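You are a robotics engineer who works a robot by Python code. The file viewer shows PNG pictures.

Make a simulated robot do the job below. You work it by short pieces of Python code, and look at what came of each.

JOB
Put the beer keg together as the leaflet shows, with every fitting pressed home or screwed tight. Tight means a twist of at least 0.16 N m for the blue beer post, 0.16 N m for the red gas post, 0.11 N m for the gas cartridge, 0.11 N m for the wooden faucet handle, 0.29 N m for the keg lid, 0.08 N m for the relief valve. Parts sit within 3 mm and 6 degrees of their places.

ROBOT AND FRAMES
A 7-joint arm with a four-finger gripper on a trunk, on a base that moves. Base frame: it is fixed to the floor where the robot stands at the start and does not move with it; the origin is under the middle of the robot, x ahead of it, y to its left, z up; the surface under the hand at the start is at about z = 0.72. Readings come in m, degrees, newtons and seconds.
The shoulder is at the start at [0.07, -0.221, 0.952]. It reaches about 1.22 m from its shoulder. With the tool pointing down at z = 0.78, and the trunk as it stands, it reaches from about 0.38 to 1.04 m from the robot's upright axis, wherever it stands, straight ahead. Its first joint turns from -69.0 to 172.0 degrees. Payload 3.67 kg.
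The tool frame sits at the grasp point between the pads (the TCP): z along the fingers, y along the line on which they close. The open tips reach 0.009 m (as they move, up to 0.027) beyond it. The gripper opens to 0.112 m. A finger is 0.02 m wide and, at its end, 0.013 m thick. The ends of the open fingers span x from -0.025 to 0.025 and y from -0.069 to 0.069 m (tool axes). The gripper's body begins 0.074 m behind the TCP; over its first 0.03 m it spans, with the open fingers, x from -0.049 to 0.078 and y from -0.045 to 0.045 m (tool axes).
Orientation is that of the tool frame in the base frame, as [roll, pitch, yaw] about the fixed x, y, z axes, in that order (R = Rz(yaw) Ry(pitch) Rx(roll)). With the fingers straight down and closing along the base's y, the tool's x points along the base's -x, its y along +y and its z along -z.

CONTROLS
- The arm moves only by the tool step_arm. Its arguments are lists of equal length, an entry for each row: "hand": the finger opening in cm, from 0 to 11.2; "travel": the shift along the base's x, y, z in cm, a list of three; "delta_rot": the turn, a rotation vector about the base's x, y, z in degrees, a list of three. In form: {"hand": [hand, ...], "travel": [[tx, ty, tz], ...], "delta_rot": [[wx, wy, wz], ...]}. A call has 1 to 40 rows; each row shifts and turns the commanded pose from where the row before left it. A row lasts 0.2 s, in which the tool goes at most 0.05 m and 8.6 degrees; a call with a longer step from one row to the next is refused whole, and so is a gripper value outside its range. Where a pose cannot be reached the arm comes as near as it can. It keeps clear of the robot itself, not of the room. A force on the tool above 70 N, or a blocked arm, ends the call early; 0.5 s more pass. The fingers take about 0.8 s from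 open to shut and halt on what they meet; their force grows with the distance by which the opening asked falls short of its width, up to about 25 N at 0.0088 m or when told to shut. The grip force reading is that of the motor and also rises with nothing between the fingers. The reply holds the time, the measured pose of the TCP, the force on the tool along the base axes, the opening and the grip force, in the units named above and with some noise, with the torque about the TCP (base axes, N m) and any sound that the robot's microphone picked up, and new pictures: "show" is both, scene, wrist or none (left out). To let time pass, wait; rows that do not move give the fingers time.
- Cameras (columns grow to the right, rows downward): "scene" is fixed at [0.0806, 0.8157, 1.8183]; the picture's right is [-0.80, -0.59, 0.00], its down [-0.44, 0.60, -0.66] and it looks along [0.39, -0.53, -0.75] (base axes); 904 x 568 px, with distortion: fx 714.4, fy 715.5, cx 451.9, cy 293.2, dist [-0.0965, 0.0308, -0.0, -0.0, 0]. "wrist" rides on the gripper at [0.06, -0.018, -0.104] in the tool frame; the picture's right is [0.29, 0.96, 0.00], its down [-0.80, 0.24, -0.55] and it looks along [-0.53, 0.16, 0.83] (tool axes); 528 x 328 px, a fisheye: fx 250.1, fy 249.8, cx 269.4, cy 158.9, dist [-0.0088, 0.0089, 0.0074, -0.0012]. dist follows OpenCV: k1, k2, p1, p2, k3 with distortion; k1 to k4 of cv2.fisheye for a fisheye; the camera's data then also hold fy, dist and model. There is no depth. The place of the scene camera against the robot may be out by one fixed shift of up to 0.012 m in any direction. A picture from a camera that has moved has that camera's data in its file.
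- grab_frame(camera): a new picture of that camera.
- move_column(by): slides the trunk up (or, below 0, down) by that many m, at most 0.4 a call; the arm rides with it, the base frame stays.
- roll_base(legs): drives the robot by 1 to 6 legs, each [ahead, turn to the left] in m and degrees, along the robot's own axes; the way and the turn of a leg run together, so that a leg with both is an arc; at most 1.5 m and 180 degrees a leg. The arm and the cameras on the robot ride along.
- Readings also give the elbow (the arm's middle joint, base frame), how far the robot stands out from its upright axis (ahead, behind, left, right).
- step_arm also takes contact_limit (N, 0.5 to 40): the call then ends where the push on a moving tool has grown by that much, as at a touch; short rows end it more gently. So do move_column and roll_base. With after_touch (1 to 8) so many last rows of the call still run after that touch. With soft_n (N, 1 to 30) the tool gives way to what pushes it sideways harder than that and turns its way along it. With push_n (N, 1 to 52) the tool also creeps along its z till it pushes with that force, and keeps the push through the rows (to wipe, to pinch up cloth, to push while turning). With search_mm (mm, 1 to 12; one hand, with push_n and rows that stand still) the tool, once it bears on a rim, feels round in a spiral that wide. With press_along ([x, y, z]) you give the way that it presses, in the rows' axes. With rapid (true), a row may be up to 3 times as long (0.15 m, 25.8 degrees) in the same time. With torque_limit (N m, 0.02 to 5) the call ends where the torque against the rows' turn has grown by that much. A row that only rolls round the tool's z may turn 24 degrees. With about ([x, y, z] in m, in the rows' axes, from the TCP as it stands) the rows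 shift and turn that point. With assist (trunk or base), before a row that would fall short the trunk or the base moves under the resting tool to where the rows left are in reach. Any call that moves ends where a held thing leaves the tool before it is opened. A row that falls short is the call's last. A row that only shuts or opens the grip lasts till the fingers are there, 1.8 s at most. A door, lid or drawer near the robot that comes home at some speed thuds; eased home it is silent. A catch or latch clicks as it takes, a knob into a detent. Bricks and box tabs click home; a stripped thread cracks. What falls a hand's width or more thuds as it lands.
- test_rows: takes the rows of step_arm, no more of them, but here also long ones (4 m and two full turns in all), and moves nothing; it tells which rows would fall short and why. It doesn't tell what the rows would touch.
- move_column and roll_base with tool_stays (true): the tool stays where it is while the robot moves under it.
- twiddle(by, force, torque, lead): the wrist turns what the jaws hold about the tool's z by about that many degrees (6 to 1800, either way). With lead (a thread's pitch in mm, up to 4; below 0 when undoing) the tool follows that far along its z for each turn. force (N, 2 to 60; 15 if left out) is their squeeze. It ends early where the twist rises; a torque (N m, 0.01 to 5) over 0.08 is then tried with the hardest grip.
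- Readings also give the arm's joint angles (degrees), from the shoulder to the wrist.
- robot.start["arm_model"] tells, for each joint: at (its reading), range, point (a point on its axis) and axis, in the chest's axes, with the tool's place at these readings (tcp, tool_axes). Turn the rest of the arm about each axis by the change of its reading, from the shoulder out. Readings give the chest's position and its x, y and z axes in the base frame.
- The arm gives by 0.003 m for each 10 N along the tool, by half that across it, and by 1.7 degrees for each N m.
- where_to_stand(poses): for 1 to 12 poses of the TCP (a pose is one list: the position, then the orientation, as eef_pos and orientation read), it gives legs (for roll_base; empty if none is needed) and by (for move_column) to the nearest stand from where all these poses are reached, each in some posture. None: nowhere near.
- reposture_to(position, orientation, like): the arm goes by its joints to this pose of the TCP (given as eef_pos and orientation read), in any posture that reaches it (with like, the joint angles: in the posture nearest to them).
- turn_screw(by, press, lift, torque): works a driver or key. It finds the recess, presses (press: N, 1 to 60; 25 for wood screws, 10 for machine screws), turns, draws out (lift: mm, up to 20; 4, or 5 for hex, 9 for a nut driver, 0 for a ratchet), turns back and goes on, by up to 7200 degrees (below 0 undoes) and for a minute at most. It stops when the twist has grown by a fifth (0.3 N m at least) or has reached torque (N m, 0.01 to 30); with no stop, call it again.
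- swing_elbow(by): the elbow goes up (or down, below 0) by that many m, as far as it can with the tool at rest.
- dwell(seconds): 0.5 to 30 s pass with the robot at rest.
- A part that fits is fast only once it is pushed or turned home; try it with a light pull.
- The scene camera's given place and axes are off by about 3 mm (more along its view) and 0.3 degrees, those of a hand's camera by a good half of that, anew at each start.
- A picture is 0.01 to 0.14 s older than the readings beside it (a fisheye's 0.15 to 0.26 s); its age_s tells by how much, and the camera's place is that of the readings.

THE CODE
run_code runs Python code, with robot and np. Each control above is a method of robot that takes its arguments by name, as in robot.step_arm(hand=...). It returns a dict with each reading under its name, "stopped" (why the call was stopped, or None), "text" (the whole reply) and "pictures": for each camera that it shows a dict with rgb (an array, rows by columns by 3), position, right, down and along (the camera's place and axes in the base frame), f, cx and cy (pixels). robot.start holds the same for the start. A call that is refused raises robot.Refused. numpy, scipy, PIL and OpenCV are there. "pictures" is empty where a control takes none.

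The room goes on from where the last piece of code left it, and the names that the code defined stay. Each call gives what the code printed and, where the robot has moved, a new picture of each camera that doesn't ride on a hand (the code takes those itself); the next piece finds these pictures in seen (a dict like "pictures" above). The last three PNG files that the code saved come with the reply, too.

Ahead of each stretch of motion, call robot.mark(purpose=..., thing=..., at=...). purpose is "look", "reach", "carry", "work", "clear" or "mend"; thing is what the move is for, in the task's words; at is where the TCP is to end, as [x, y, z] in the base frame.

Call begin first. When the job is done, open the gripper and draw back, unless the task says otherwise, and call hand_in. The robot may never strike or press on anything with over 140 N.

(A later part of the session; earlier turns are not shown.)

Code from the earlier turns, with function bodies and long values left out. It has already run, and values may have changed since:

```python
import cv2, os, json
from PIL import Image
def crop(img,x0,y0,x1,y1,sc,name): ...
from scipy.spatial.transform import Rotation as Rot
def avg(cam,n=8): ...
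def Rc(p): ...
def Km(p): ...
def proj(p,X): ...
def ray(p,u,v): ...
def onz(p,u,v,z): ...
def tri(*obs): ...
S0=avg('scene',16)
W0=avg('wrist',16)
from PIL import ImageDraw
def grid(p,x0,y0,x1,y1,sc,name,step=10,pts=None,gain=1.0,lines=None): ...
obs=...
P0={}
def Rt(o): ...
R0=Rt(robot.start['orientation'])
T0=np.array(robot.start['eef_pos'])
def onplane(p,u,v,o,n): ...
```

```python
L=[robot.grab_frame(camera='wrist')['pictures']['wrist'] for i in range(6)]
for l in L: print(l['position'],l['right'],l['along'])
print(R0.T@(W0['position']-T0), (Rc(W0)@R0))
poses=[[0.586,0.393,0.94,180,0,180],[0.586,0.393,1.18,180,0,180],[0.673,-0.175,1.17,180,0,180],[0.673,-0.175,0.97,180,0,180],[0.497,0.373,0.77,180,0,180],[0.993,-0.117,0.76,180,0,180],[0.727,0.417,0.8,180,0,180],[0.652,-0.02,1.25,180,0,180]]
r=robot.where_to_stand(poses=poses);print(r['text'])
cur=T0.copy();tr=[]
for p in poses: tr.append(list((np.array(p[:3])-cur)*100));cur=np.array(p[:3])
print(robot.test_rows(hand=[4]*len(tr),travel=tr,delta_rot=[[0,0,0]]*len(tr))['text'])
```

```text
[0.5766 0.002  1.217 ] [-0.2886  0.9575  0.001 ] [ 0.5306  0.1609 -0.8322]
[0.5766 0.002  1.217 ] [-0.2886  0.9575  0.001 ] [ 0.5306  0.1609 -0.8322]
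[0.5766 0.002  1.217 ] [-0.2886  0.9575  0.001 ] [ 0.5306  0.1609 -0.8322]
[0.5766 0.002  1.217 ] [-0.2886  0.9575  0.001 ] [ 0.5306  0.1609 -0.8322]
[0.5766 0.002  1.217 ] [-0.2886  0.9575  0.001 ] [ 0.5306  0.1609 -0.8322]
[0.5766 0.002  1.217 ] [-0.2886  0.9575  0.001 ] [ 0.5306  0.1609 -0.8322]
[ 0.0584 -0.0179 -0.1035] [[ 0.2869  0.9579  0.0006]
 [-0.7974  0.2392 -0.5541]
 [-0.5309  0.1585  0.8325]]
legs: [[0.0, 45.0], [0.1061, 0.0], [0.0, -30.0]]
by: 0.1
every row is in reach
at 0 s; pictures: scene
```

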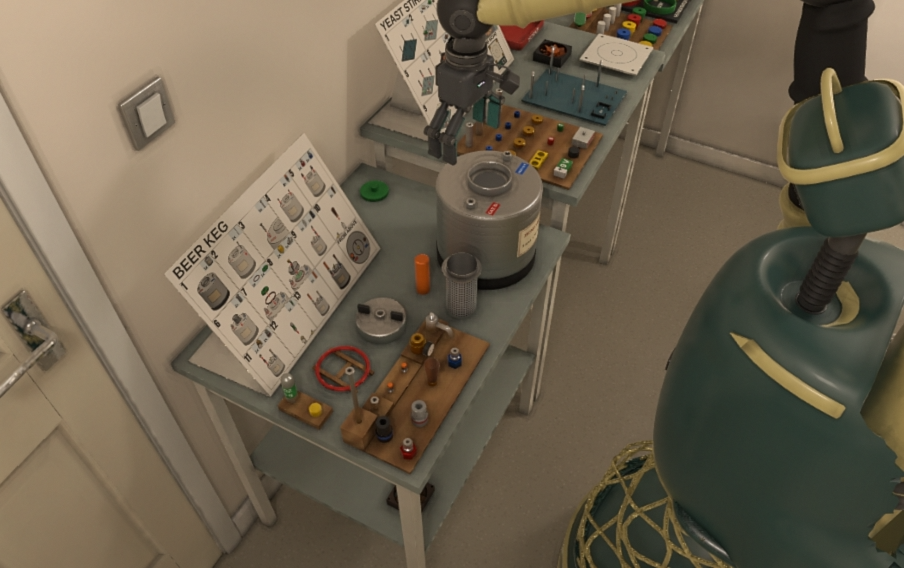

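```python
def Ryaw(yaw): return Rot.from_euler('xyz',[180,0,yaw],degrees=True)
ST={'p':T0.copy(),'R':Rot.from_matrix(R0),'h':11.2,'last':robot.start}
LOG=[]
def brief(r):
    print('t',r['time'],'pos',r['eef_pos'],'ori',r['orientation'],'F',r['wrist_force'],'T',r['torque'],'open',r['opening'],'grip',r['grip_force'],'stopped:',r['stopped'])
    known=('time','eef_pos','orientation','wrist_force','torque','opening','grip_force','joint angles','elbow','trunk travel','robot x','stands out','chest')
    for l in r['text'].split('\n'):
        if l.strip() and not l.startswith(known): print('  |',l)
def sync(r):
    ST['p']=np.array(r['eef_pos']);ST['R']=Rot.from_euler('xyz',r['orientation'],degrees=True)
def rows_to(pts,R=None,hand=None,v=0.04,rad=0.04,w=7.5,hspan=(0,1),rspan=(0,1),nmin=2):
    P=[ST['p']]+[np.array(p,float) for p in pts]
    Q=[P[0]]
    for i in range(1,len(P)-1):
        a,b,c=P[i-1],P[i],P[i+1];la=np.linalg.norm(b-a);lc=np.linalg.norm(c-b)
        if la<1e-6 or lc<1e-6: continue
        rr=rad[i-1] if hasattr(rad,'__len__') else rad
        d=min(rr,la*(.5 if i>1 else .9),lc*(.5 if i<len(P)-2 else .9));s=b+(a-b)*d/la;e=b+(c-b)*d/lc
        for t in np.linspace(0,1,12): Q.append((1-t)**2*s+2*t*(1-t)*b+t*t*e)
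    Q.append(P[-1]);Q=np.array(Q);S=np.r_[0,np.cumsum(np.linalg.norm(np.diff(Q,axis=0),axis=1))];Lh=S[-1]
    if R is None: rv=np.zeros(3)
    elif isinstance(R,Rot): rv=(R*ST['R'].inv()).as_rotvec(degrees=True)
    else: rv=np.array(R,float)
    n=nmin
    while True:
        t=(np.arange(n)+.5)/n;ramp=min(.5,2.5/n);vel=np.minimum(1,np.minimum(t,1-t)/ramp);u=np.r_[0,np.cumsum(vel)]/vel.sum()
        ur=np.clip((u-rspan[0])/(rspan[1]-rspan[0]),0,1)
        if np.diff(u).max()*Lh<=v and np.diff(ur).max()*np.linalg.norm(rv)<=w: break
        n+=1
    X=np.c_[[np.interp(u*Lh,S,Q[:,i]) for i in range(3)]].T if Lh>0 else np.tile(P[0],(n+1,1))
    h1=ST['h'] if hand is None else hand
    uh=np.clip((u[1:]-hspan[0])/(hspan[1]-hspan[0]),0,1)
    return dict(hand=[float(x) for x in np.clip(ST['h']+(h1-ST['h'])*uh,0,11.2)],travel=(np.diff(X,axis=0)*100).tolist(),delta_rot=np.outer(np.diff(ur),rv).tolist())
def run(rows,quiet=False,**kw):
    n=len(rows['hand']);r=None
    for i in range(0,n,40):
        sub={k:v[i:i+40] for k,v in rows.items()}
        r=robot.step_arm(**sub,**kw)
        ST['p']=ST['p']+np.sum(sub['travel'],0)/100
        for d in sub['delta_rot']: ST['R']=Rot.from_rotvec(d,degrees=True)*ST['R']
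        ST['h']=sub['hand'][-1];ST['last']=r;LOG.append(r['text'])
        if r['stopped'] or any(k in kw for k in('push_n','soft_n')): sync(r)
        if r['stopped']: break
    if not quiet: brief(r);print('  cmd',ST['p'],'err mm',np.round((np.array(r['eef_pos'])-ST['p'])*1000,1),'J',r['joint angles'])
    return r
def go(pts,R=None,hand=None,v=0.04,rad=0.04,w=7.5,hspan=(0,1),rspan=(0,1),nmin=2,still=0,**kw):
    if np.ndim(pts)==1: pts=[pts]
    rows=rows_to(pts,R,hand,v,rad,w,hspan,rspan,nmin)
    for i in range(still): rows['hand'].append(rows['hand'][-1]);rows['travel'].append([0,0,0]);rows['delta_rot'].append([0,0,0])
    return run(rows,**kw)
def grip(h,n=1,**kw): return run(dict(hand=[h]*n,travel=[[0,0,0]]*n,delta_rot=[[0,0,0]]*n),**kw)
V={}
import time
def view(name,n=6,cam='wrist'):
    robot.grab_frame(camera=cam)
    p=avg(cam,n);p['eef']=np.array(ST['last']['eef_pos']);p['ori']=np.array(ST['last']['orientation']);p['open']=ST['last']['opening'];V[name]=p;return p
W0['eef']=T0;W0['ori']=np.array(robot.start['orientation']);W0['open']=.1119;V['W0']=W0;V['S0']=S0
robot.mark(purpose='reach',thing='long dip tube',at=[0.586,0.393,0.985])
go([0.607,0.23,1.04],R=Ryaw(180),hand=8.0)
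W1=view('W1')
go([0.586,0.393,0.985],hand=3.5)
W2=view('W2');S2=view('S2',cam='scene')
for p in (W1,W2): print(Rt(p['ori']).T@(p['position']-p['eef']),(Rc(p)@Rt(p['ori'])).ravel())
grid(W1,0,0,528,328,2.8,'a.png',step=20,gain=1.3)
grid(W2,0,0,528,328,2.8,'b.png',step=20,gain=1.3)
```

```text
t 2.2 pos [0.6086, 0.2296, 1.0403] ori [-179.4, 0.0, 179.7] F [-0.1, 0.0, 0.7] T [-0.02, 0.01, -0.02] open 0.0797 grip 0.0 stopped: None
  | joints allow a turn about the tool's z of: [40.0, -260.0]
  cmd [0.607 0.23  1.04 ] err mm [ 1.6 -0.4  0.3] J [155.4, -9.0, 45.7, 88.4, -12.7, -68.8, 50.1]
t 4.7 pos [0.5872, 0.3933, 0.9854] ori [-179.9, 0.2, 179.8] F [0.5, 0.1, 0.0] T [-0.01, 0.0, 0.04] open 0.035 grip 0.2 stopped: None
  | joints allow a turn about the tool's z of: [40.0, -260.0]
  cmd [0.586 0.393 0.985] err mm [1.2 0.3 0.4] J [131.8, -13.9, 71.7, 74.1, -42.4, -78.8, 76.4]
[ 0.0602 -0.0198 -0.1035] [ 0.2904  0.9569 -0.0018 -0.7965  0.2406 -0.5547 -0.5304  0.1625  0.832 ]
[ 0.0596 -0.0175 -0.103 ] [ 0.2883  0.9575  0.0012 -0.7974  0.2408 -0.5533 -0.5301  0.1586  0.833 ]
at 5 s; pictures: scene, a.png, b.png
```

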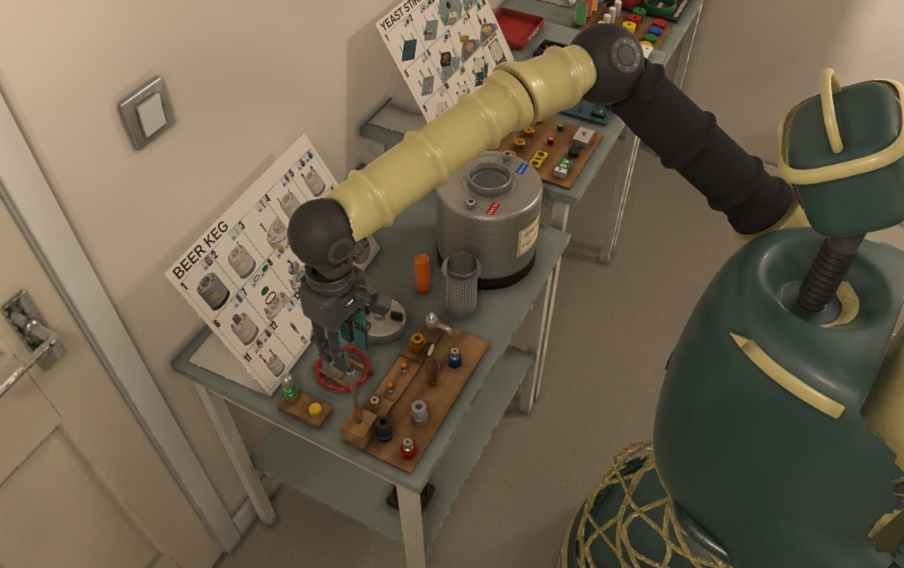

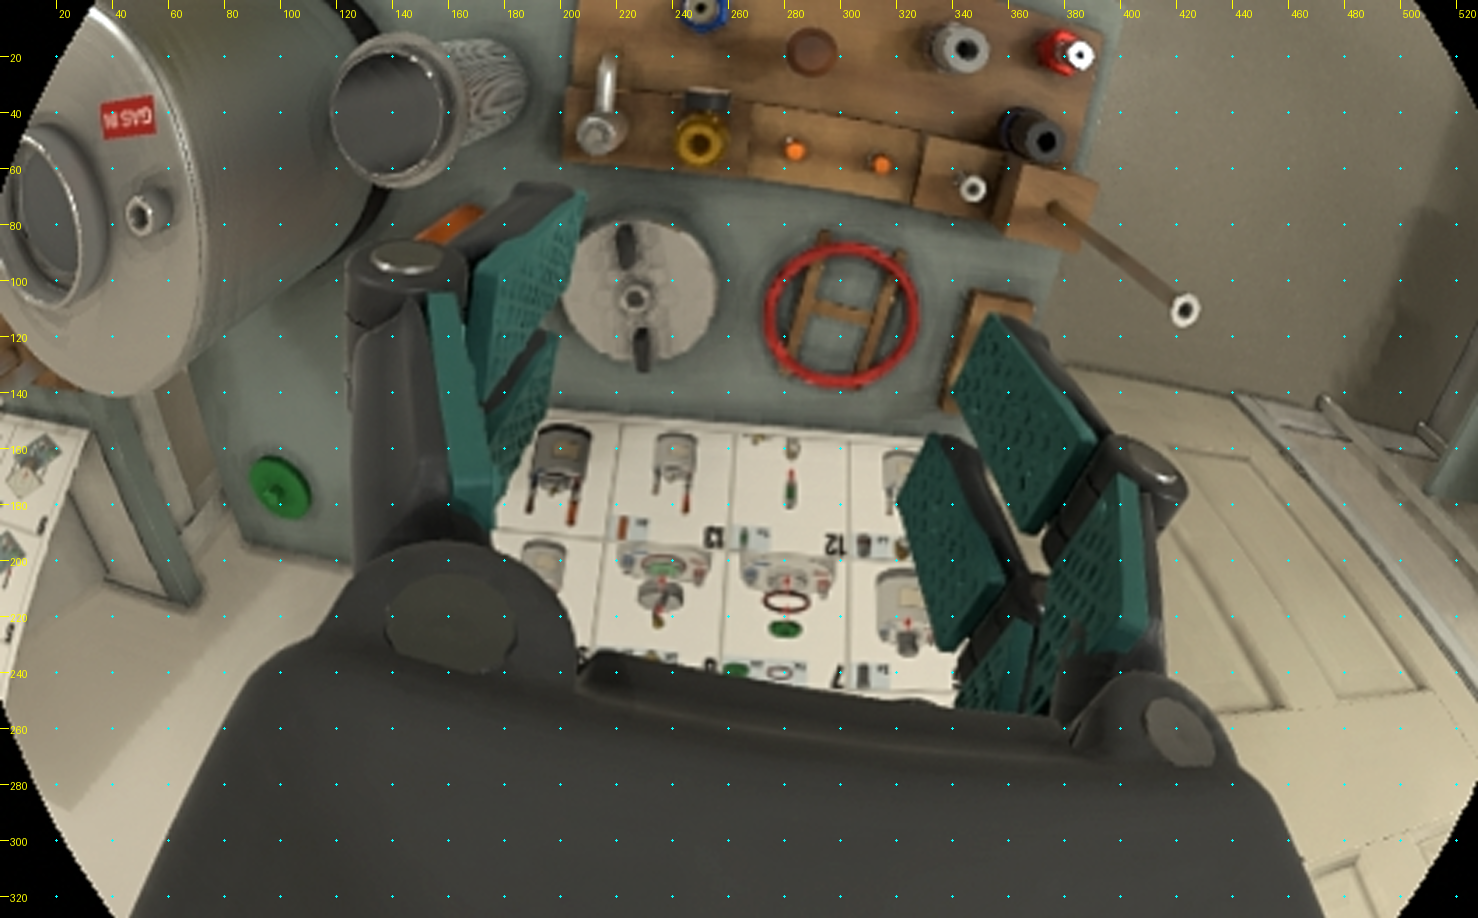

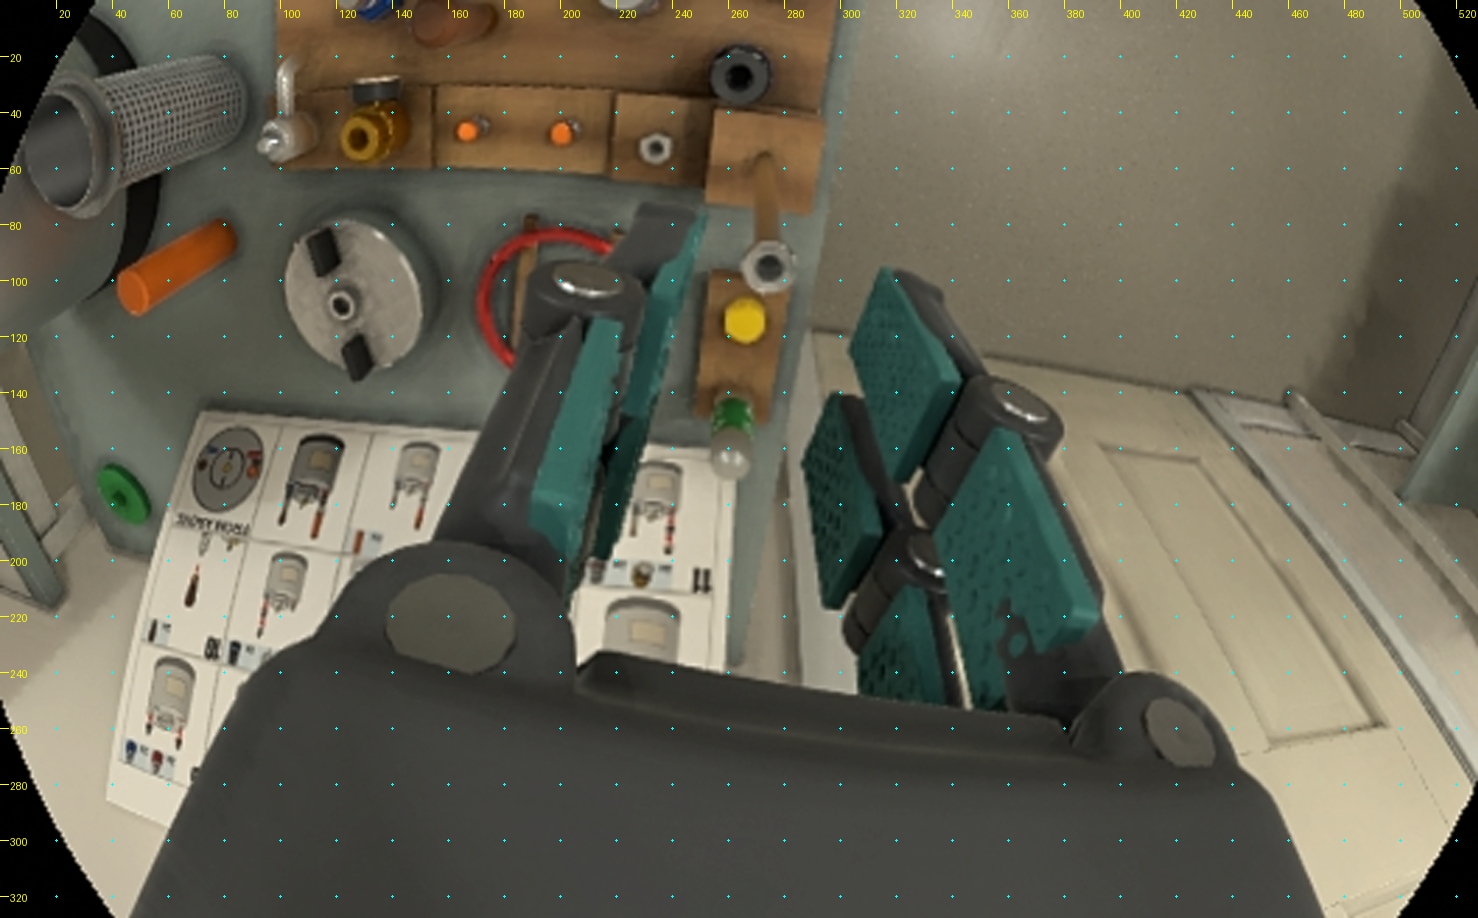

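```python
for i in range(3):
    r=robot.dwell(seconds=0.5);p=robot.grab_frame(camera='wrist')['pictures']['wrist']
    print(r['eef_pos'],r['orientation'],r['joint angles'],r['chest position'],r['robot x, y, heading'],p['position'],p['right'],p['along'])
print(W2['position'],W2['right'],W2['along'])
grid(W2,150,10,320,180,8,'a.png',gain=1.5)
grid(W1,200,0,440,130,6,'b.png',gain=1.3)
grid(W2,30,10,180,190,7,'c.png',gain=1.5)
```

```text
[0.587, 0.3931, 0.9855] [-179.9, 0.3, 179.8] [131.8, -13.9, 71.7, 74.2, -42.4, -78.8, 76.4] [-0.0004, 0.001, 0.9527] [0.0034, -0.0005, 0.1] [0.5269 0.376  1.0883] [-0.2854  0.9584 -0.0032] [ 0.5339  0.1562 -0.831 ]
[0.5871, 0.3931, 0.9855] [-179.9, 0.3, 179.8] [131.8, -13.9, 71.7, 74.2, -42.4, -78.8, 76.4] [-0.0004, 0.001, 0.9527] [0.0034, -0.0005, 0.1] [0.5269 0.3759 1.0883] [-0.2854  0.9584 -0.0033] [ 0.5339  0.1562 -0.831 ]
[0.5871, 0.393, 0.9855] [-179.9, 0.3, 179.8] [131.8, -13.9, 71.7, 74.2, -42.4, -78.8, 76.4] [-0.0004, 0.001, 0.9527] [0.0034, -0.0005, 0.1] [0.527  0.3759 1.0883] [-0.2853  0.9584 -0.0033] [ 0.5339  0.1562 -0.8311]
[0.5272 0.3762 1.0882] [-0.2849  0.9585 -0.0039] [ 0.5335  0.1553 -0.8315]
at 6 s; pictures: scene, a.png, b.png, c.png
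```

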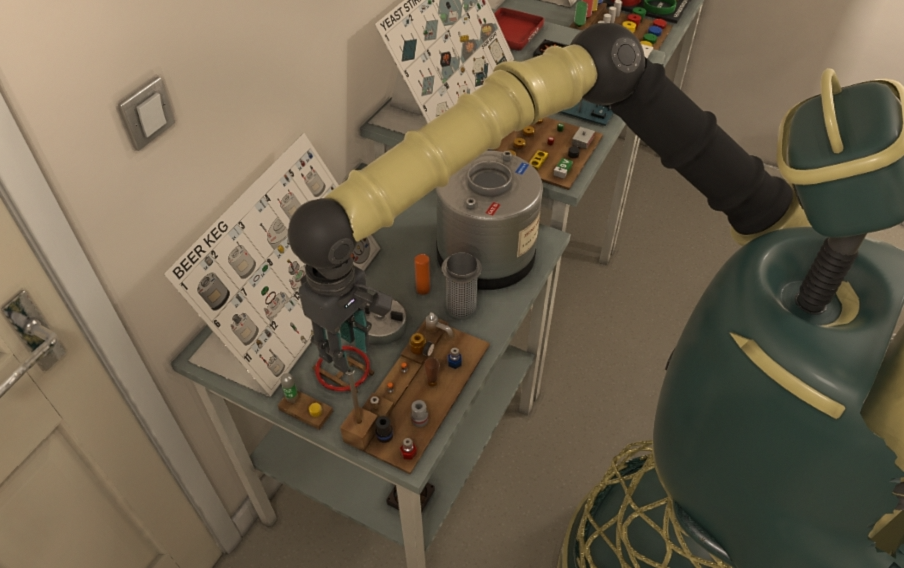

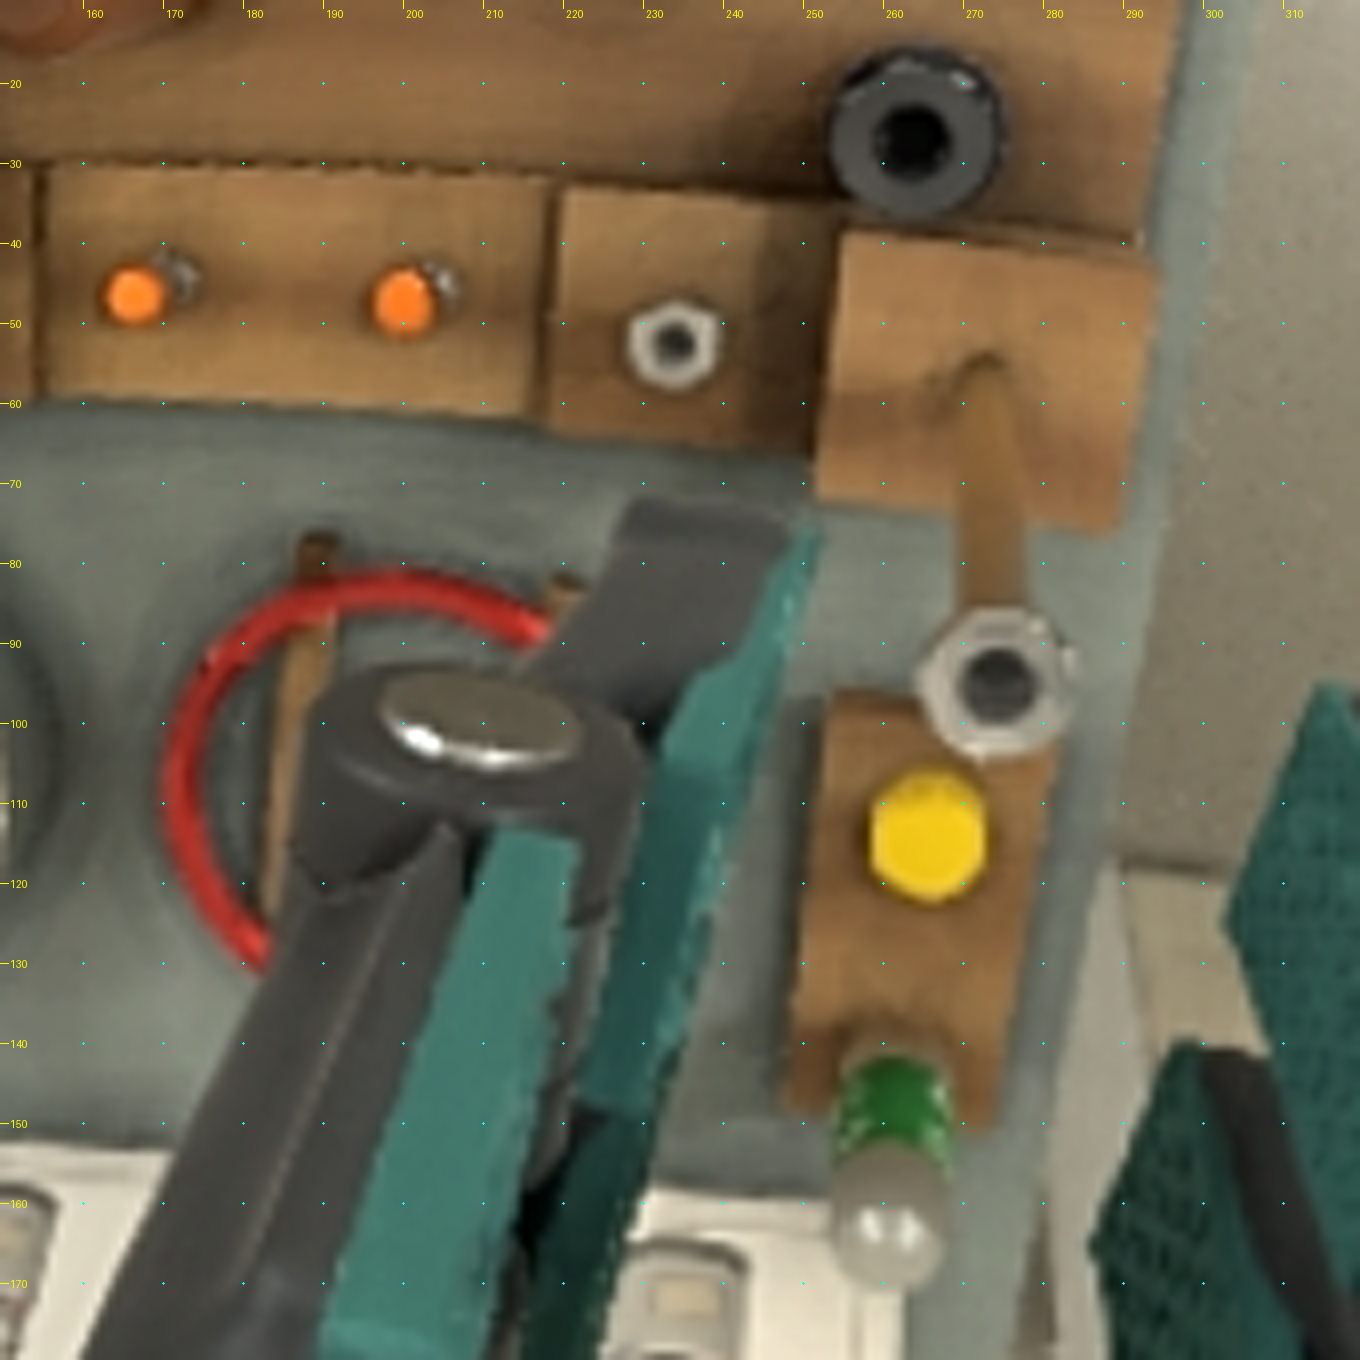

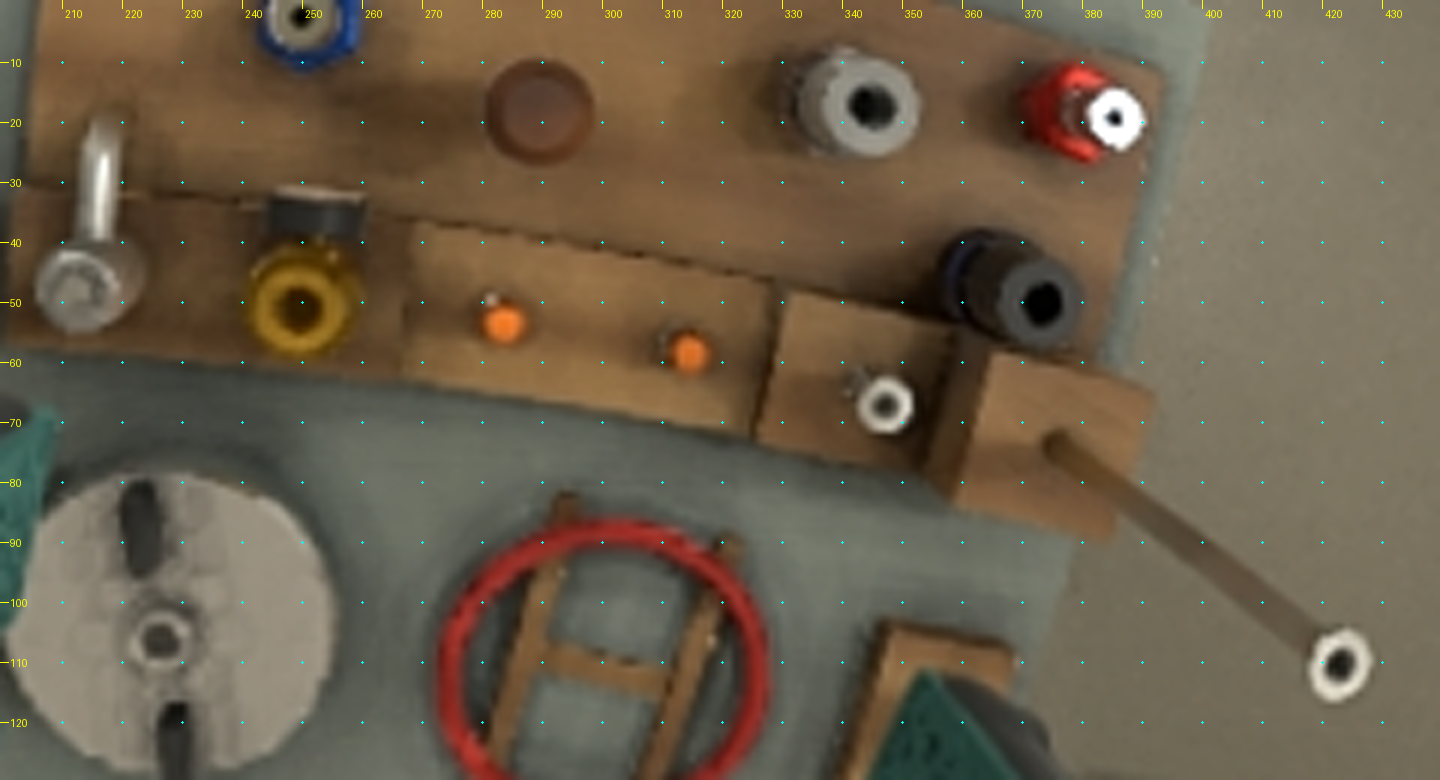

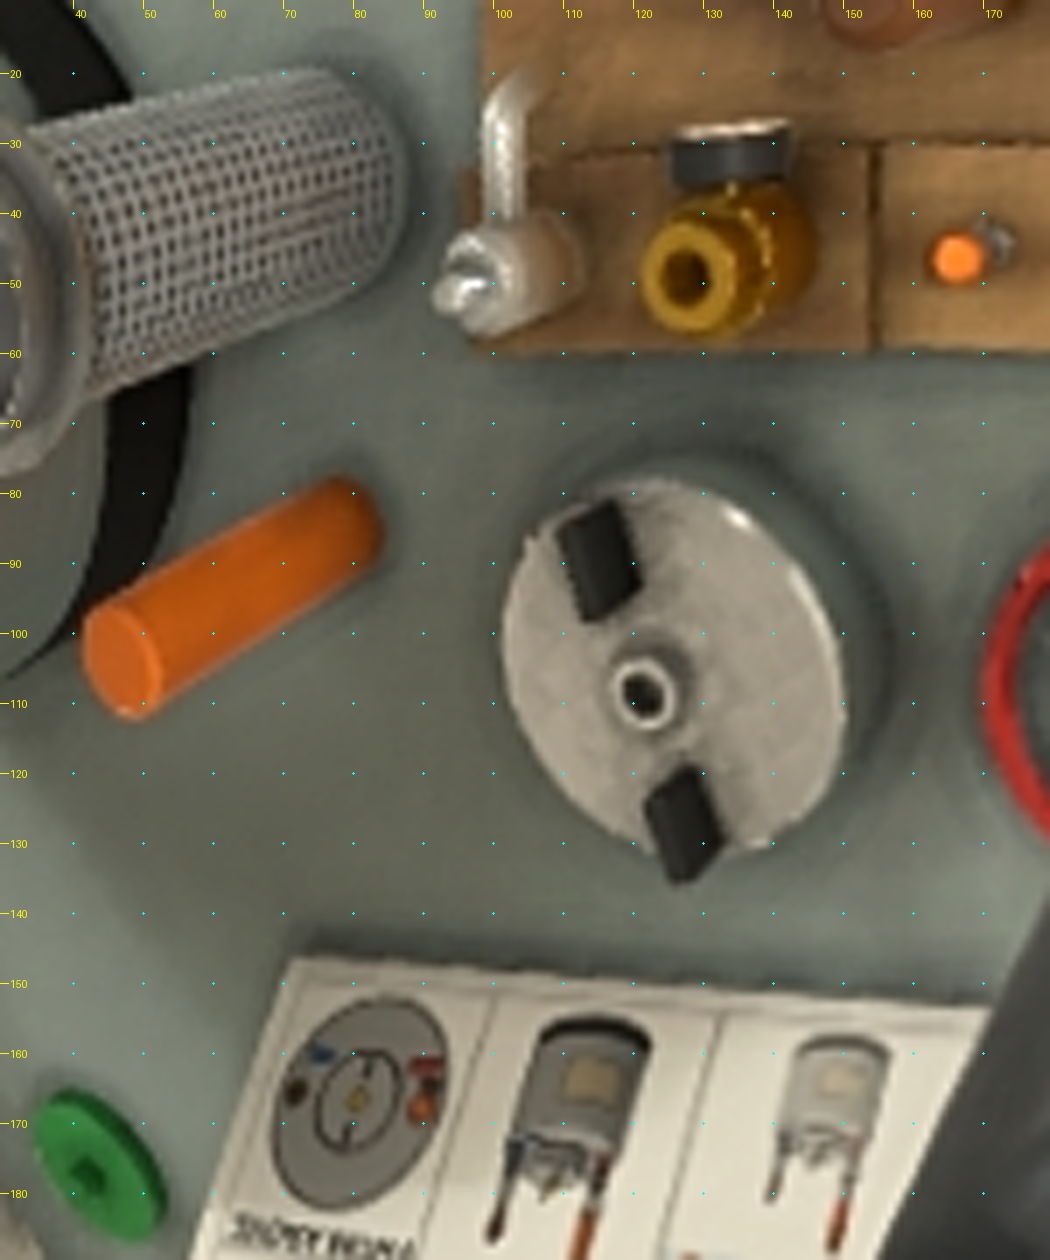

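```python
from scipy.optimize import least_squares, minimize
from scipy.ndimage import map_coordinates, spline_filter
def samp(p,uv):
    if 'sp' not in p: p['sp']=[spline_filter(p['rgb'][:,:,c].astype(float),3) for c in range(3)]
    return np.stack([map_coordinates(s,[uv[...,1],uv[...,0]],order=3,prefilter=False,mode='nearest') for s in p['sp']],-1)
def symc(p,u,v,r):
    g=np.mgrid[-r:r+.01:.5,-r:r+.01:.5].reshape(2,-1).T;g=g[np.hypot(*g.T)<=r]
    f=lambda c:(samp(p,c+g)-samp(p,c-g)).ravel()
    s=least_squares(f,[u,v],loss='soft_l1',f_scale=10,diff_step=None,x_scale=1)
    return s.x
OBS={}
def add(vn,k,u,v,r=0,sig=.25):
    if r:
        c=symc(V[vn],u,v,r);d=np.hypot(c[0]-u,c[1]-v)
        if d>1.0: print('far',vn,k,c,(u,v));sig=max(sig,.5)
        else: u,v=c
    OBS[(vn,k)]=(u,v,sig)
for k in ['long','short','pop1','pop2','red','blue','black','grey','reg','lidhole','gas','beer']:
    a,b=obs[k];add('S0',k,*a,r=3,sig=.25);add('W0',k,*b,r=3 if k not in('gas',) else 5,sig=.25)
for k in ['relief','sleeve','leafBR','tablec']:
    a,b=obs[k];add('S0',k,*a,sig=.6);add('W0',k,*b,sig=.6)
for k,uv in dict(long=(422.9,110.3),short=(347.2,67.0),pop1=(314.5,58.4),pop2=(283.6,53.5),red=(385.4,19.2),black=(373.4,50.2),grey=(344.9,17.4),reg=(249.4,51.1),lidhole=(226.3,106.2),gas=(49.8,76.8)).items(): add('W1',k,*uv,r=4)
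for k,uv in dict(long=(274.3,95.3),short=(233.9,52.5),pop1=(200.0,47.6),pop2=(166.2,46.8),black=(263.5,27.3),reg=(127.4,49.2),lidhole=(121.3,108.6)).items(): add('W2',k,*uv,r=7 if k=='long' else 4.5)
add('W2','relief',265.6,114.6,sig=.6);add('W2','sleeve',47,103.5,sig=.6);add('W2','leafBR',71.3,146.3,sig=.6)
MOUNT_T=np.array([0.0596,-0.0180,-0.1035]);MOUNT_R=Rc(W2)@Rt(W2['ori'])
CAL={'w':np.zeros(6),'s':np.zeros(6),'v':{}}
def cam(p,cw=None,cs=None,dv=None):
    q={k:p[k] for k in('f','fy','cx','cy','dist','model','rgb')}
    if 'sp' in p: q['sp']=p['sp']
    M=Rc(p)
    if p['model']=='fisheye':
        c=CAL['w'] if cw is None else cw
        if dv is None: dv=p.get('dv',np.zeros(6))
        Rtool=M.T@MOUNT_R
        pos=p['position']+Rtool@c[:3]+dv[:3];M=Rot.from_rotvec(c[3:]).as_matrix()@M@Rot.from_rotvec(dv[3:]).as_matrix()
    else:
        c=CAL['s'] if cs is None else cs
        pos=p['position']+c[:3];M=Rot.from_rotvec(c[3:]).as_matrix()@M
    q['position']=pos;q['right'],q['down'],q['along']=M;return q
LM=dict(P0)
def BA(sv=(0.0003,0.0006),verbose=True,fix=None):
    ks=sorted({k for _,k in OBS});vs=sorted({v for v,_ in OBS if V[v]['model']=='fisheye'})
    x0=np.r_[CAL['w'],CAL['s'],np.zeros(6*len(vs)),np.concatenate([LM[k] for k in ks])]
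    byv={}
    for (vn,k),o in OBS.items(): byv.setdefault(vn,[]).append((ks.index(k),*o))
    byv={k:np.array(v) for k,v in byv.items()}
    def f(x):
        X=x[12+6*len(vs):].reshape(-1,3);out=[]
        for vn,A in byv.items():
            dv=x[12+6*vs.index(vn):18+6*vs.index(vn)] if vn in vs else None
            q=cam(V[vn],x[:6],x[6:12],dv);out.append(((proj(q,X[A[:,0].astype(int)])-A[:,1:3])/A[:,3:4]).ravel())
        out+= [x[:3]/.0015,x[3:6]/.003,x[6:9]/.007,x[9:12]/.005,(x[12:12+6*len(vs)].reshape(-1,6)/np.repeat(sv,3)).ravel()]
        if fix is not None: out.append(fix(dict(zip(ks,X)),x[:6]))
        return np.concatenate(out)
    s=least_squares(f,x0,loss='soft_l1',f_scale=2,x_scale=1e-3);x=s.x
    CAL['w']=x[:6];CAL['s']=x[6:12];C=np.linalg.inv(s.jac.T@s.jac);sd=np.sqrt(np.diag(C))
    for i,vn in enumerate(vs): V[vn]['dv']=x[12+6*i:18+6*i]
    for i,k in enumerate(ks): LM[k]=x[12+6*len(vs)+3*i:15+6*len(vs)+3*i]
    print('cost',round(s.cost,1),'n',len(OBS),'w mm',x[:3]*1e3,'deg',np.degrees(x[3:6]),'sd',sd[:3]*1e3);print('s mm',x[6:9]*1e3,'deg',np.degrees(x[9:12]))
    if verbose:
        for vn in vs: print(vn,np.round(V[vn]['dv'][:3]*1e3,2),np.round(np.degrees(V[vn]['dv'][3:]),3))
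        for i,k in enumerate(ks):
            print(k,LM[k],'sd',np.round(sd[12+6*len(vs)+3*i:15+6*len(vs)+3*i]*1e3,1),{vn:tuple(np.round(proj(cam(V[vn]),LM[k])[0]-o[:2],1).tolist()) for (vn,kk),o in OBS.items() if kk==k})
BA()
```

```text
cost 10.8 n 52 w mm [-0.1706 -0.0892  0.1002] deg [ 0.0195 -0.1066  0.0366] sd [1.4777 1.4738 1.4739]
s mm [-3.8397  1.8229  1.5908] deg [ 0.198  -0.0705  0.0715]
W0 [-0.2   0.1  -0.03] [-0.014 -0.023 -0.001]
W1 [ 0.38 -0.19  0.15] [ 0.019  0.022 -0.003]
W2 [-0.12  0.08 -0.12] [-0.007  0.     0.001]
beer [ 0.6757 -0.1842  0.9303] sd [2.1 2.4 3.2] {'S0': (0.1, -0.0), 'W0': (0.0, 0.0)}
black [0.548  0.3746 0.7699] sd [1.8 1.6 1.8] {'S0': (-0.0, -0.0), 'W0': (0.1, 0.0), 'W1': (-0.1, -0.2), 'W2': (0.0, 0.1)}
blue [0.5418 0.1763 0.7636] sd [1.9 1.7 1.8] {'S0': (-0.0, -0.0), 'W0': (-0.0, -0.0)}
gas [ 0.6515 -0.0222  0.9298] sd [1.7 1.6 1.7] {'S0': (-0.0, 0.1), 'W0': (-0.0, -0.0), 'W1': (-0.1, 0.1)}
grey [0.5185 0.3136 0.7692] sd [1.8 1.7 1.8] {'S0': (0.0, -0.0), 'W0': (-0.0, 0.0), 'W1': (0.0, 0.0)}
leafBR [0.8544 0.0235 0.7207] sd [2.6 2.2 2.9] {'S0': (-0.4, -0.4), 'W0': (0.1, -0.2), 'W2': (0.0, -0.4)}
lidhole [0.7177 0.1825 0.7529] sd [1.9 1.8 1.8] {'S0': (-0.0, -0.1), 'W0': (0.0, -0.1), 'W1': (0.0, 0.1), 'W2': (0.1, -0.1)}
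long [0.5833 0.3963 0.9162] sd [1.6 1.5 1.7] {'S0': (-0.1, -0.1), 'W0': (0.0, 0.0), 'W1': (-0.1, 0.2), 'W2': (0.1, -0.2)}
pop1 [0.5978 0.2973 0.7474] sd [1.8 1.7 1.8] {'S0': (0.2, 0.2), 'W0': (0.1, 0.1), 'W1': (-0.0, -0.0), 'W2': (-0.1, 0.2)}
pop2 [0.6057 0.2482 0.7473] sd [1.8 1.7 1.8] {'S0': (0.0, 0.0), 'W0': (0.0, 0.0), 'W1': (-0.0, 0.0), 'W2': (-0.0, 0.0)}
red [0.4931 0.3766 0.7641] sd [1.8 1.7 1.8] {'S0': (-0.1, -0.0), 'W0': (-0.1, 0.0), 'W1': (0.0, -0.1)}
reg [0.6139 0.1965 0.7677] sd [1.8 1.7 1.7] {'S0': (-0.0, -0.0), 'W0': (0.1, -0.1), 'W1': (-0.1, 0.2), 'W2': (0.1, -0.2)}
relief [0.6738 0.4131 0.7437] sd [2.1 1.8 2.5] {'S0': (0.1, 0.1), 'W0': (0.0, -0.3), 'W2': (-0.0, 0.3)}
short [0.5906 0.3467 0.7654] sd [1.8 1.7 1.8] {'S0': (0.0, 0.0), 'W0': (0.0, -0.1), 'W1': (0.0, 0.0), 'W2': (-0.0, 0.1)}
sleeve [0.7095 0.0593 0.8062] sd [2.  1.9 2.2] {'S0': (-0.3, 0.3), 'W0': (-0.1, -0.7), 'W2': (-0.3, 0.6)}
tablec [0.4424 0.4144 0.716 ] sd [2.1 1.9 2.5] {'S0': (0.4, 0.1), 'W0': (-0.0, 0.7)}
at 6 s; pictures: none, as the robot has not moved
```

```python
def tile(items,name,cols=3):
    ims=[grid(p,int(u-r),int(v-r),int(u+r),int(v+r),int(420/(2*r)),'/tmp/t.png',step=5,gain=g,pts=pts) for p,u,v,r,g,pts in items]
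    w=max(i.size[0] for i in ims);h=max(i.size[1] for i in ims);I=Image.new('RGB',(w*cols,h*((len(ims)+cols-1)//cols)))
    for i,m in enumerate(ims): I.paste(m,(w*(i%cols),h*(i//cols)))
    I.save(name)
grid(W2,275,85,365,225,9,'a.png',step=5,gain=2)
grid(W1,310,100,400,240,9,'b.png',step=5,gain=2)
tile([(W0,168,70,15,1.8,None),(W0,165,112,15,1.8,None),(W0,160,150,15,1.8,None),(W1,205,72,15,1.8,None),(W1,198,112,15,1.8,None),(W1,192,140,15,1.8,None),(W0,384,132,15,1.8,None),(W0,366,165,15,1.8,None),(W0,349,195,15,1.8,None)],'c.png')
```

```text
at 6 s; pictures: b.png, t.png, c.png
```

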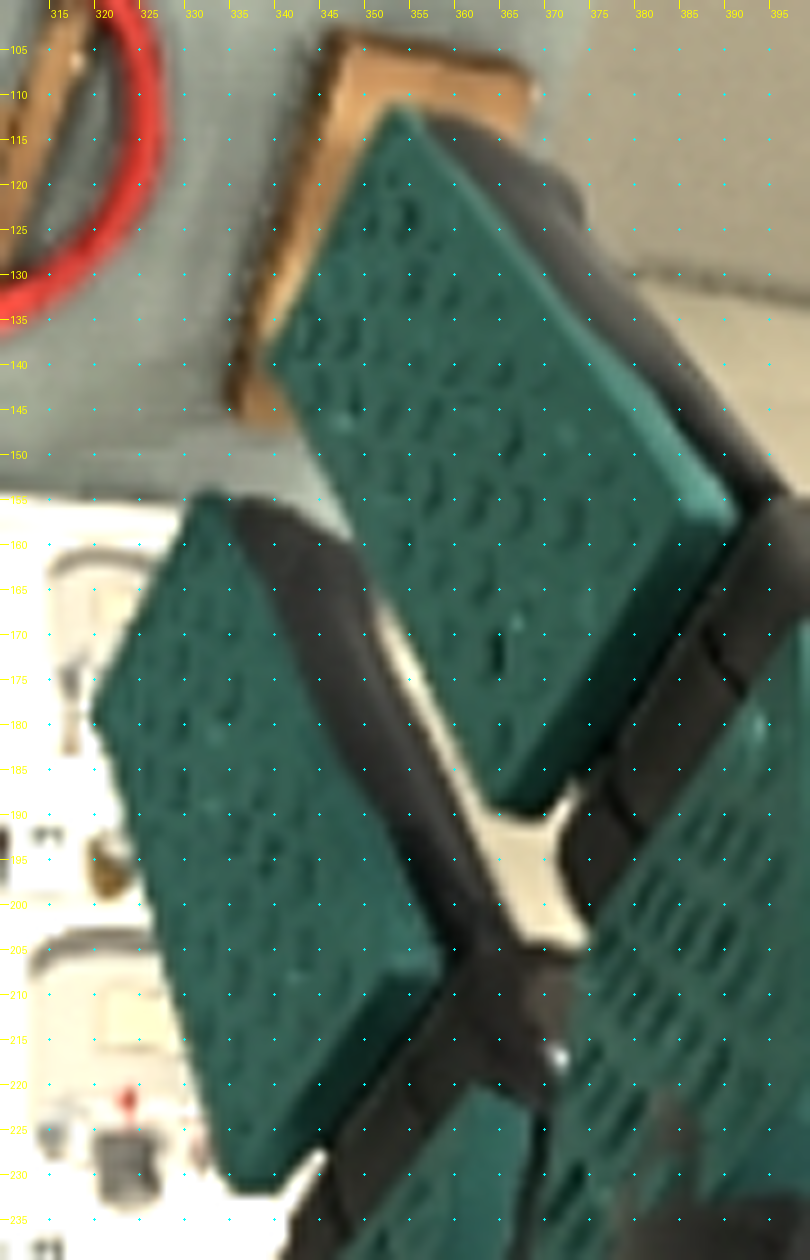

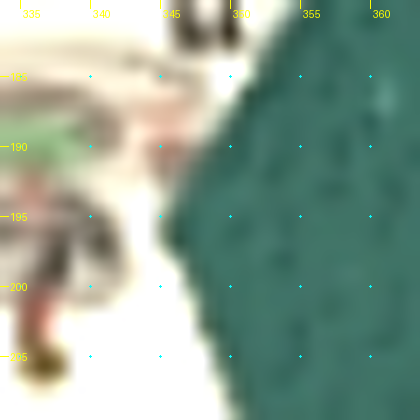

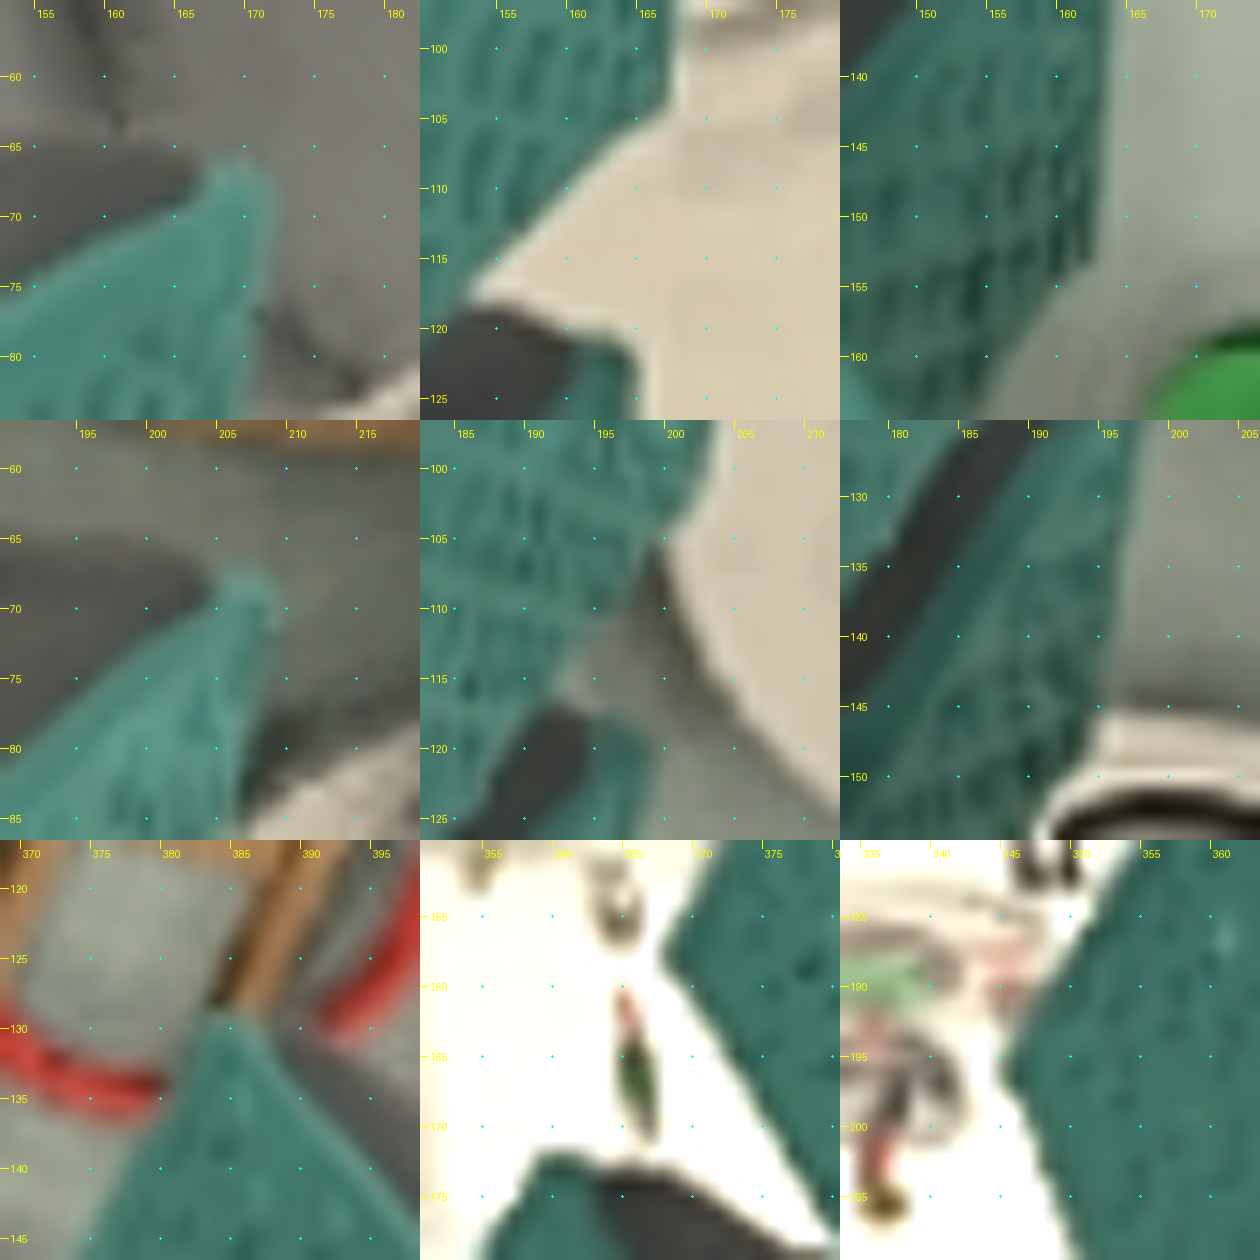

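```python
# (opening, side, xindex, tip/root, u, v)
PC=[(0,1,2,0,383.3,128.7),(0,1,1,0,367.3,157.6),(0,1,-1,0,359.0,172.0),(0,1,-2,0,344.7,195.7),
(0,-1,2,0,172.4,67.3),(0,-1,1,0,167.6,103.7),(0,-1,-1,0,165.3,121.0),(0,-1,-2,0,162.7,153.5),
(1,1,2,0,352.7,111.0),(1,1,1,0,338.5,139.8),(1,1,-1,0,331.3,154.2),(1,1,-2,0,319.5,178.2),
(1,1,2,1,385.3,156.3),(1,1,1,1,363.5,188.7),(1,1,-1,1,352.7,207.0),(1,1,-2,1,334.5,231.3),
(1,-1,2,0,209.6,68.5),(1,-1,1,0,202.5,102.5),(1,-1,-1,0,199.5,119.0),(1,-1,-2,0,194.7,148.3),
(2,1,2,0,314.3,94.8),(2,1,1,0,302.3,124.6),(2,1,-1,0,296.2,139.8),(2,1,-2,0,285.6,165.2),(2,-1,2,0,252.6,75.8)]
OP=[.1119,.0797,.035]
def toolcam(c):
    q={k:W0[k] for k in('f','fy','cx','cy','dist','model')};M=Rot.from_rotvec(c[3:]).as_matrix()@MOUNT_R
    q['position']=MOUNT_T+c[:3];q['right'],q['down'],q['along']=M;return q
def fp(x):
    q=toolcam(np.r_[x[:3],CAL['w'][3:]]);o=[]
    for i,s,xi,t,u,v in PC:
        X=[np.sign(xi)*(x[3] if abs(xi)==1 else x[4]),s*(OP[i]/2+x[9]),x[5+i]-t*x[8]];o+=list((proj(q,X)[0]-[u,v])/.4)
    return np.r_[o,x[:3]/.002,(x[5]-.009)/.001,x[9]/.0005]
s=least_squares(fp,[0,0,0,.005,.025,.009,.02,.026,.044,0],x_scale=1e-3);print(s.x*1e3,s.cost);print(np.round(s.fun[:50].reshape(-1,2)*.4,1).tolist())
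print(np.sqrt(np.diag(np.linalg.inv(s.jac.T@s.jac)))*1e3)
```

```text
[ 0.0482 -0.9939  0.0094  5.2772 24.5696  8.9976 20.8532 26.9009 45.2732  0.2274] 83.15455698108137
[[0.7, 0.2], [0.9, -0.1], [0.9, -0.1], [0.7, -0.1], [-0.0, -0.1], [-0.2, -0.2], [0.2, 0.7], [0.4, -1.9], [0.3, -0.0], [0.7, -0.1], [0.7, 0.0], [0.1, 0.3], [-1.4, -1.2], [-1.3, 1.6], [-1.6, 0.0], [-1.6, 1.8], [0.0, -0.0], [0.2, -0.3], [-0.0, 0.2], [0.1, -0.8], [0.5, -0.0], [0.5, -0.1], [0.5, -0.2], [0.7, -0.3], [-0.1, 0.4]]
[0.2321 0.0797 0.9505 0.0725 0.1143 0.898  0.9318 0.9722 0.2734 0.1617]
at 6 s; pictures: none, as the robot has not moved
```

```python
def tipz(op): return -0.0319+np.sqrt(0.0589**2-(op/2-0.01358)**2)
FIX=lambda X,c:(c[:3]-[0,-0.001,0])/[.0005,.0004,.001]
BA(fix=FIX,verbose=False);print(LM['long'],LM['short'],LM['gas'],LM['beer'])
def toolpose(p):
    Rtool=Rc(p).T@MOUNT_R;return p['position']-Rtool@MOUNT_T,Rtool
def chk(p):
    t,R=toolpose(p);print('tool by cam',t,np.round(Rot.from_matrix(R).as_euler('xyz',degrees=True),2),'read',p['eef'],p['ori'])
for p in (W0,W1,W2): chk(p)
print('tube base',onz(cam(W2),272.3,57.5,0.766),onz(cam(W1),375.5,73.8,0.766))
tg=LM['long']+[-.0008,0,tipz(.01)-.005]
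robot.mark(purpose='reach',thing='long dip tube',at=list(tg))
go(tg,hand=2.2,v=.02,still=1)
W3=view('W3');chk(W3)
q=cam(W3);print(proj(q,LM['long']))
tile([(W3,282,125,30,1.6,proj(q,LM['long']))],'/tmp/x.png',1)
grid(W3,220,40,350,200,7,'a.png',gain=1.6,pts=proj(q,LM['long']))
```

```text
cost 10.9 n 52 w mm [-0.0175 -0.9401  0.0311] deg [ 0.0181 -0.1039  0.0369] sd [0.4736 0.3892 0.8274]
s mm [-3.9591  1.1363  1.6036] deg [ 0.1924 -0.0765  0.0735]
[0.5832 0.3955 0.9162] [0.5904 0.3459 0.7654] [ 0.6513 -0.0231  0.9299] [ 0.6755 -0.185   0.9305]
tool by cam [0.6363 0.0203 1.1136] [ 179.85    0.04 -179.98] read [0.635  0.0202 1.1135] [ 179.9    0.  -179.9]
tool by cam [0.608  0.2283 1.0404] [-179.59    0.05  179.82] read [0.6086 0.2296 1.0403] [-179.4    0.   179.7]
tool by cam [0.5872 0.3938 0.9849] [-179.9    0.2  179.8] read [0.5872 0.3933 0.9854] [-179.9    0.2  179.8]
tube base [0.5834 0.3952 0.766 ] [0.5823 0.3954 0.766 ]
t 7.7 pos [0.5832, 0.3958, 0.939] ori [-179.9, 0.2, 179.8] F [-0.6, -0.7, 0.2] T [0.02, 0.0, -0.03] open 0.0227 grip 0.0 stopped: None
  | joints allow a turn about the tool's z of: [40.0, -260.0]
  cmd [0.5824 0.3955 0.9376] err mm [0.8 0.3 1.4] J [130.1, -14.5, 69.9, 77.1, -43.7, -74.8, 77.9]
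tool by cam [0.5829 0.3955 0.9382] [-179.94    0.34  179.78] read [0.5832 0.3958 0.939 ] [-179.9    0.2  179.8]
[[270.9286 128.0529]]
at 8 s; pictures: scene, t.png, x.png, a.png
```

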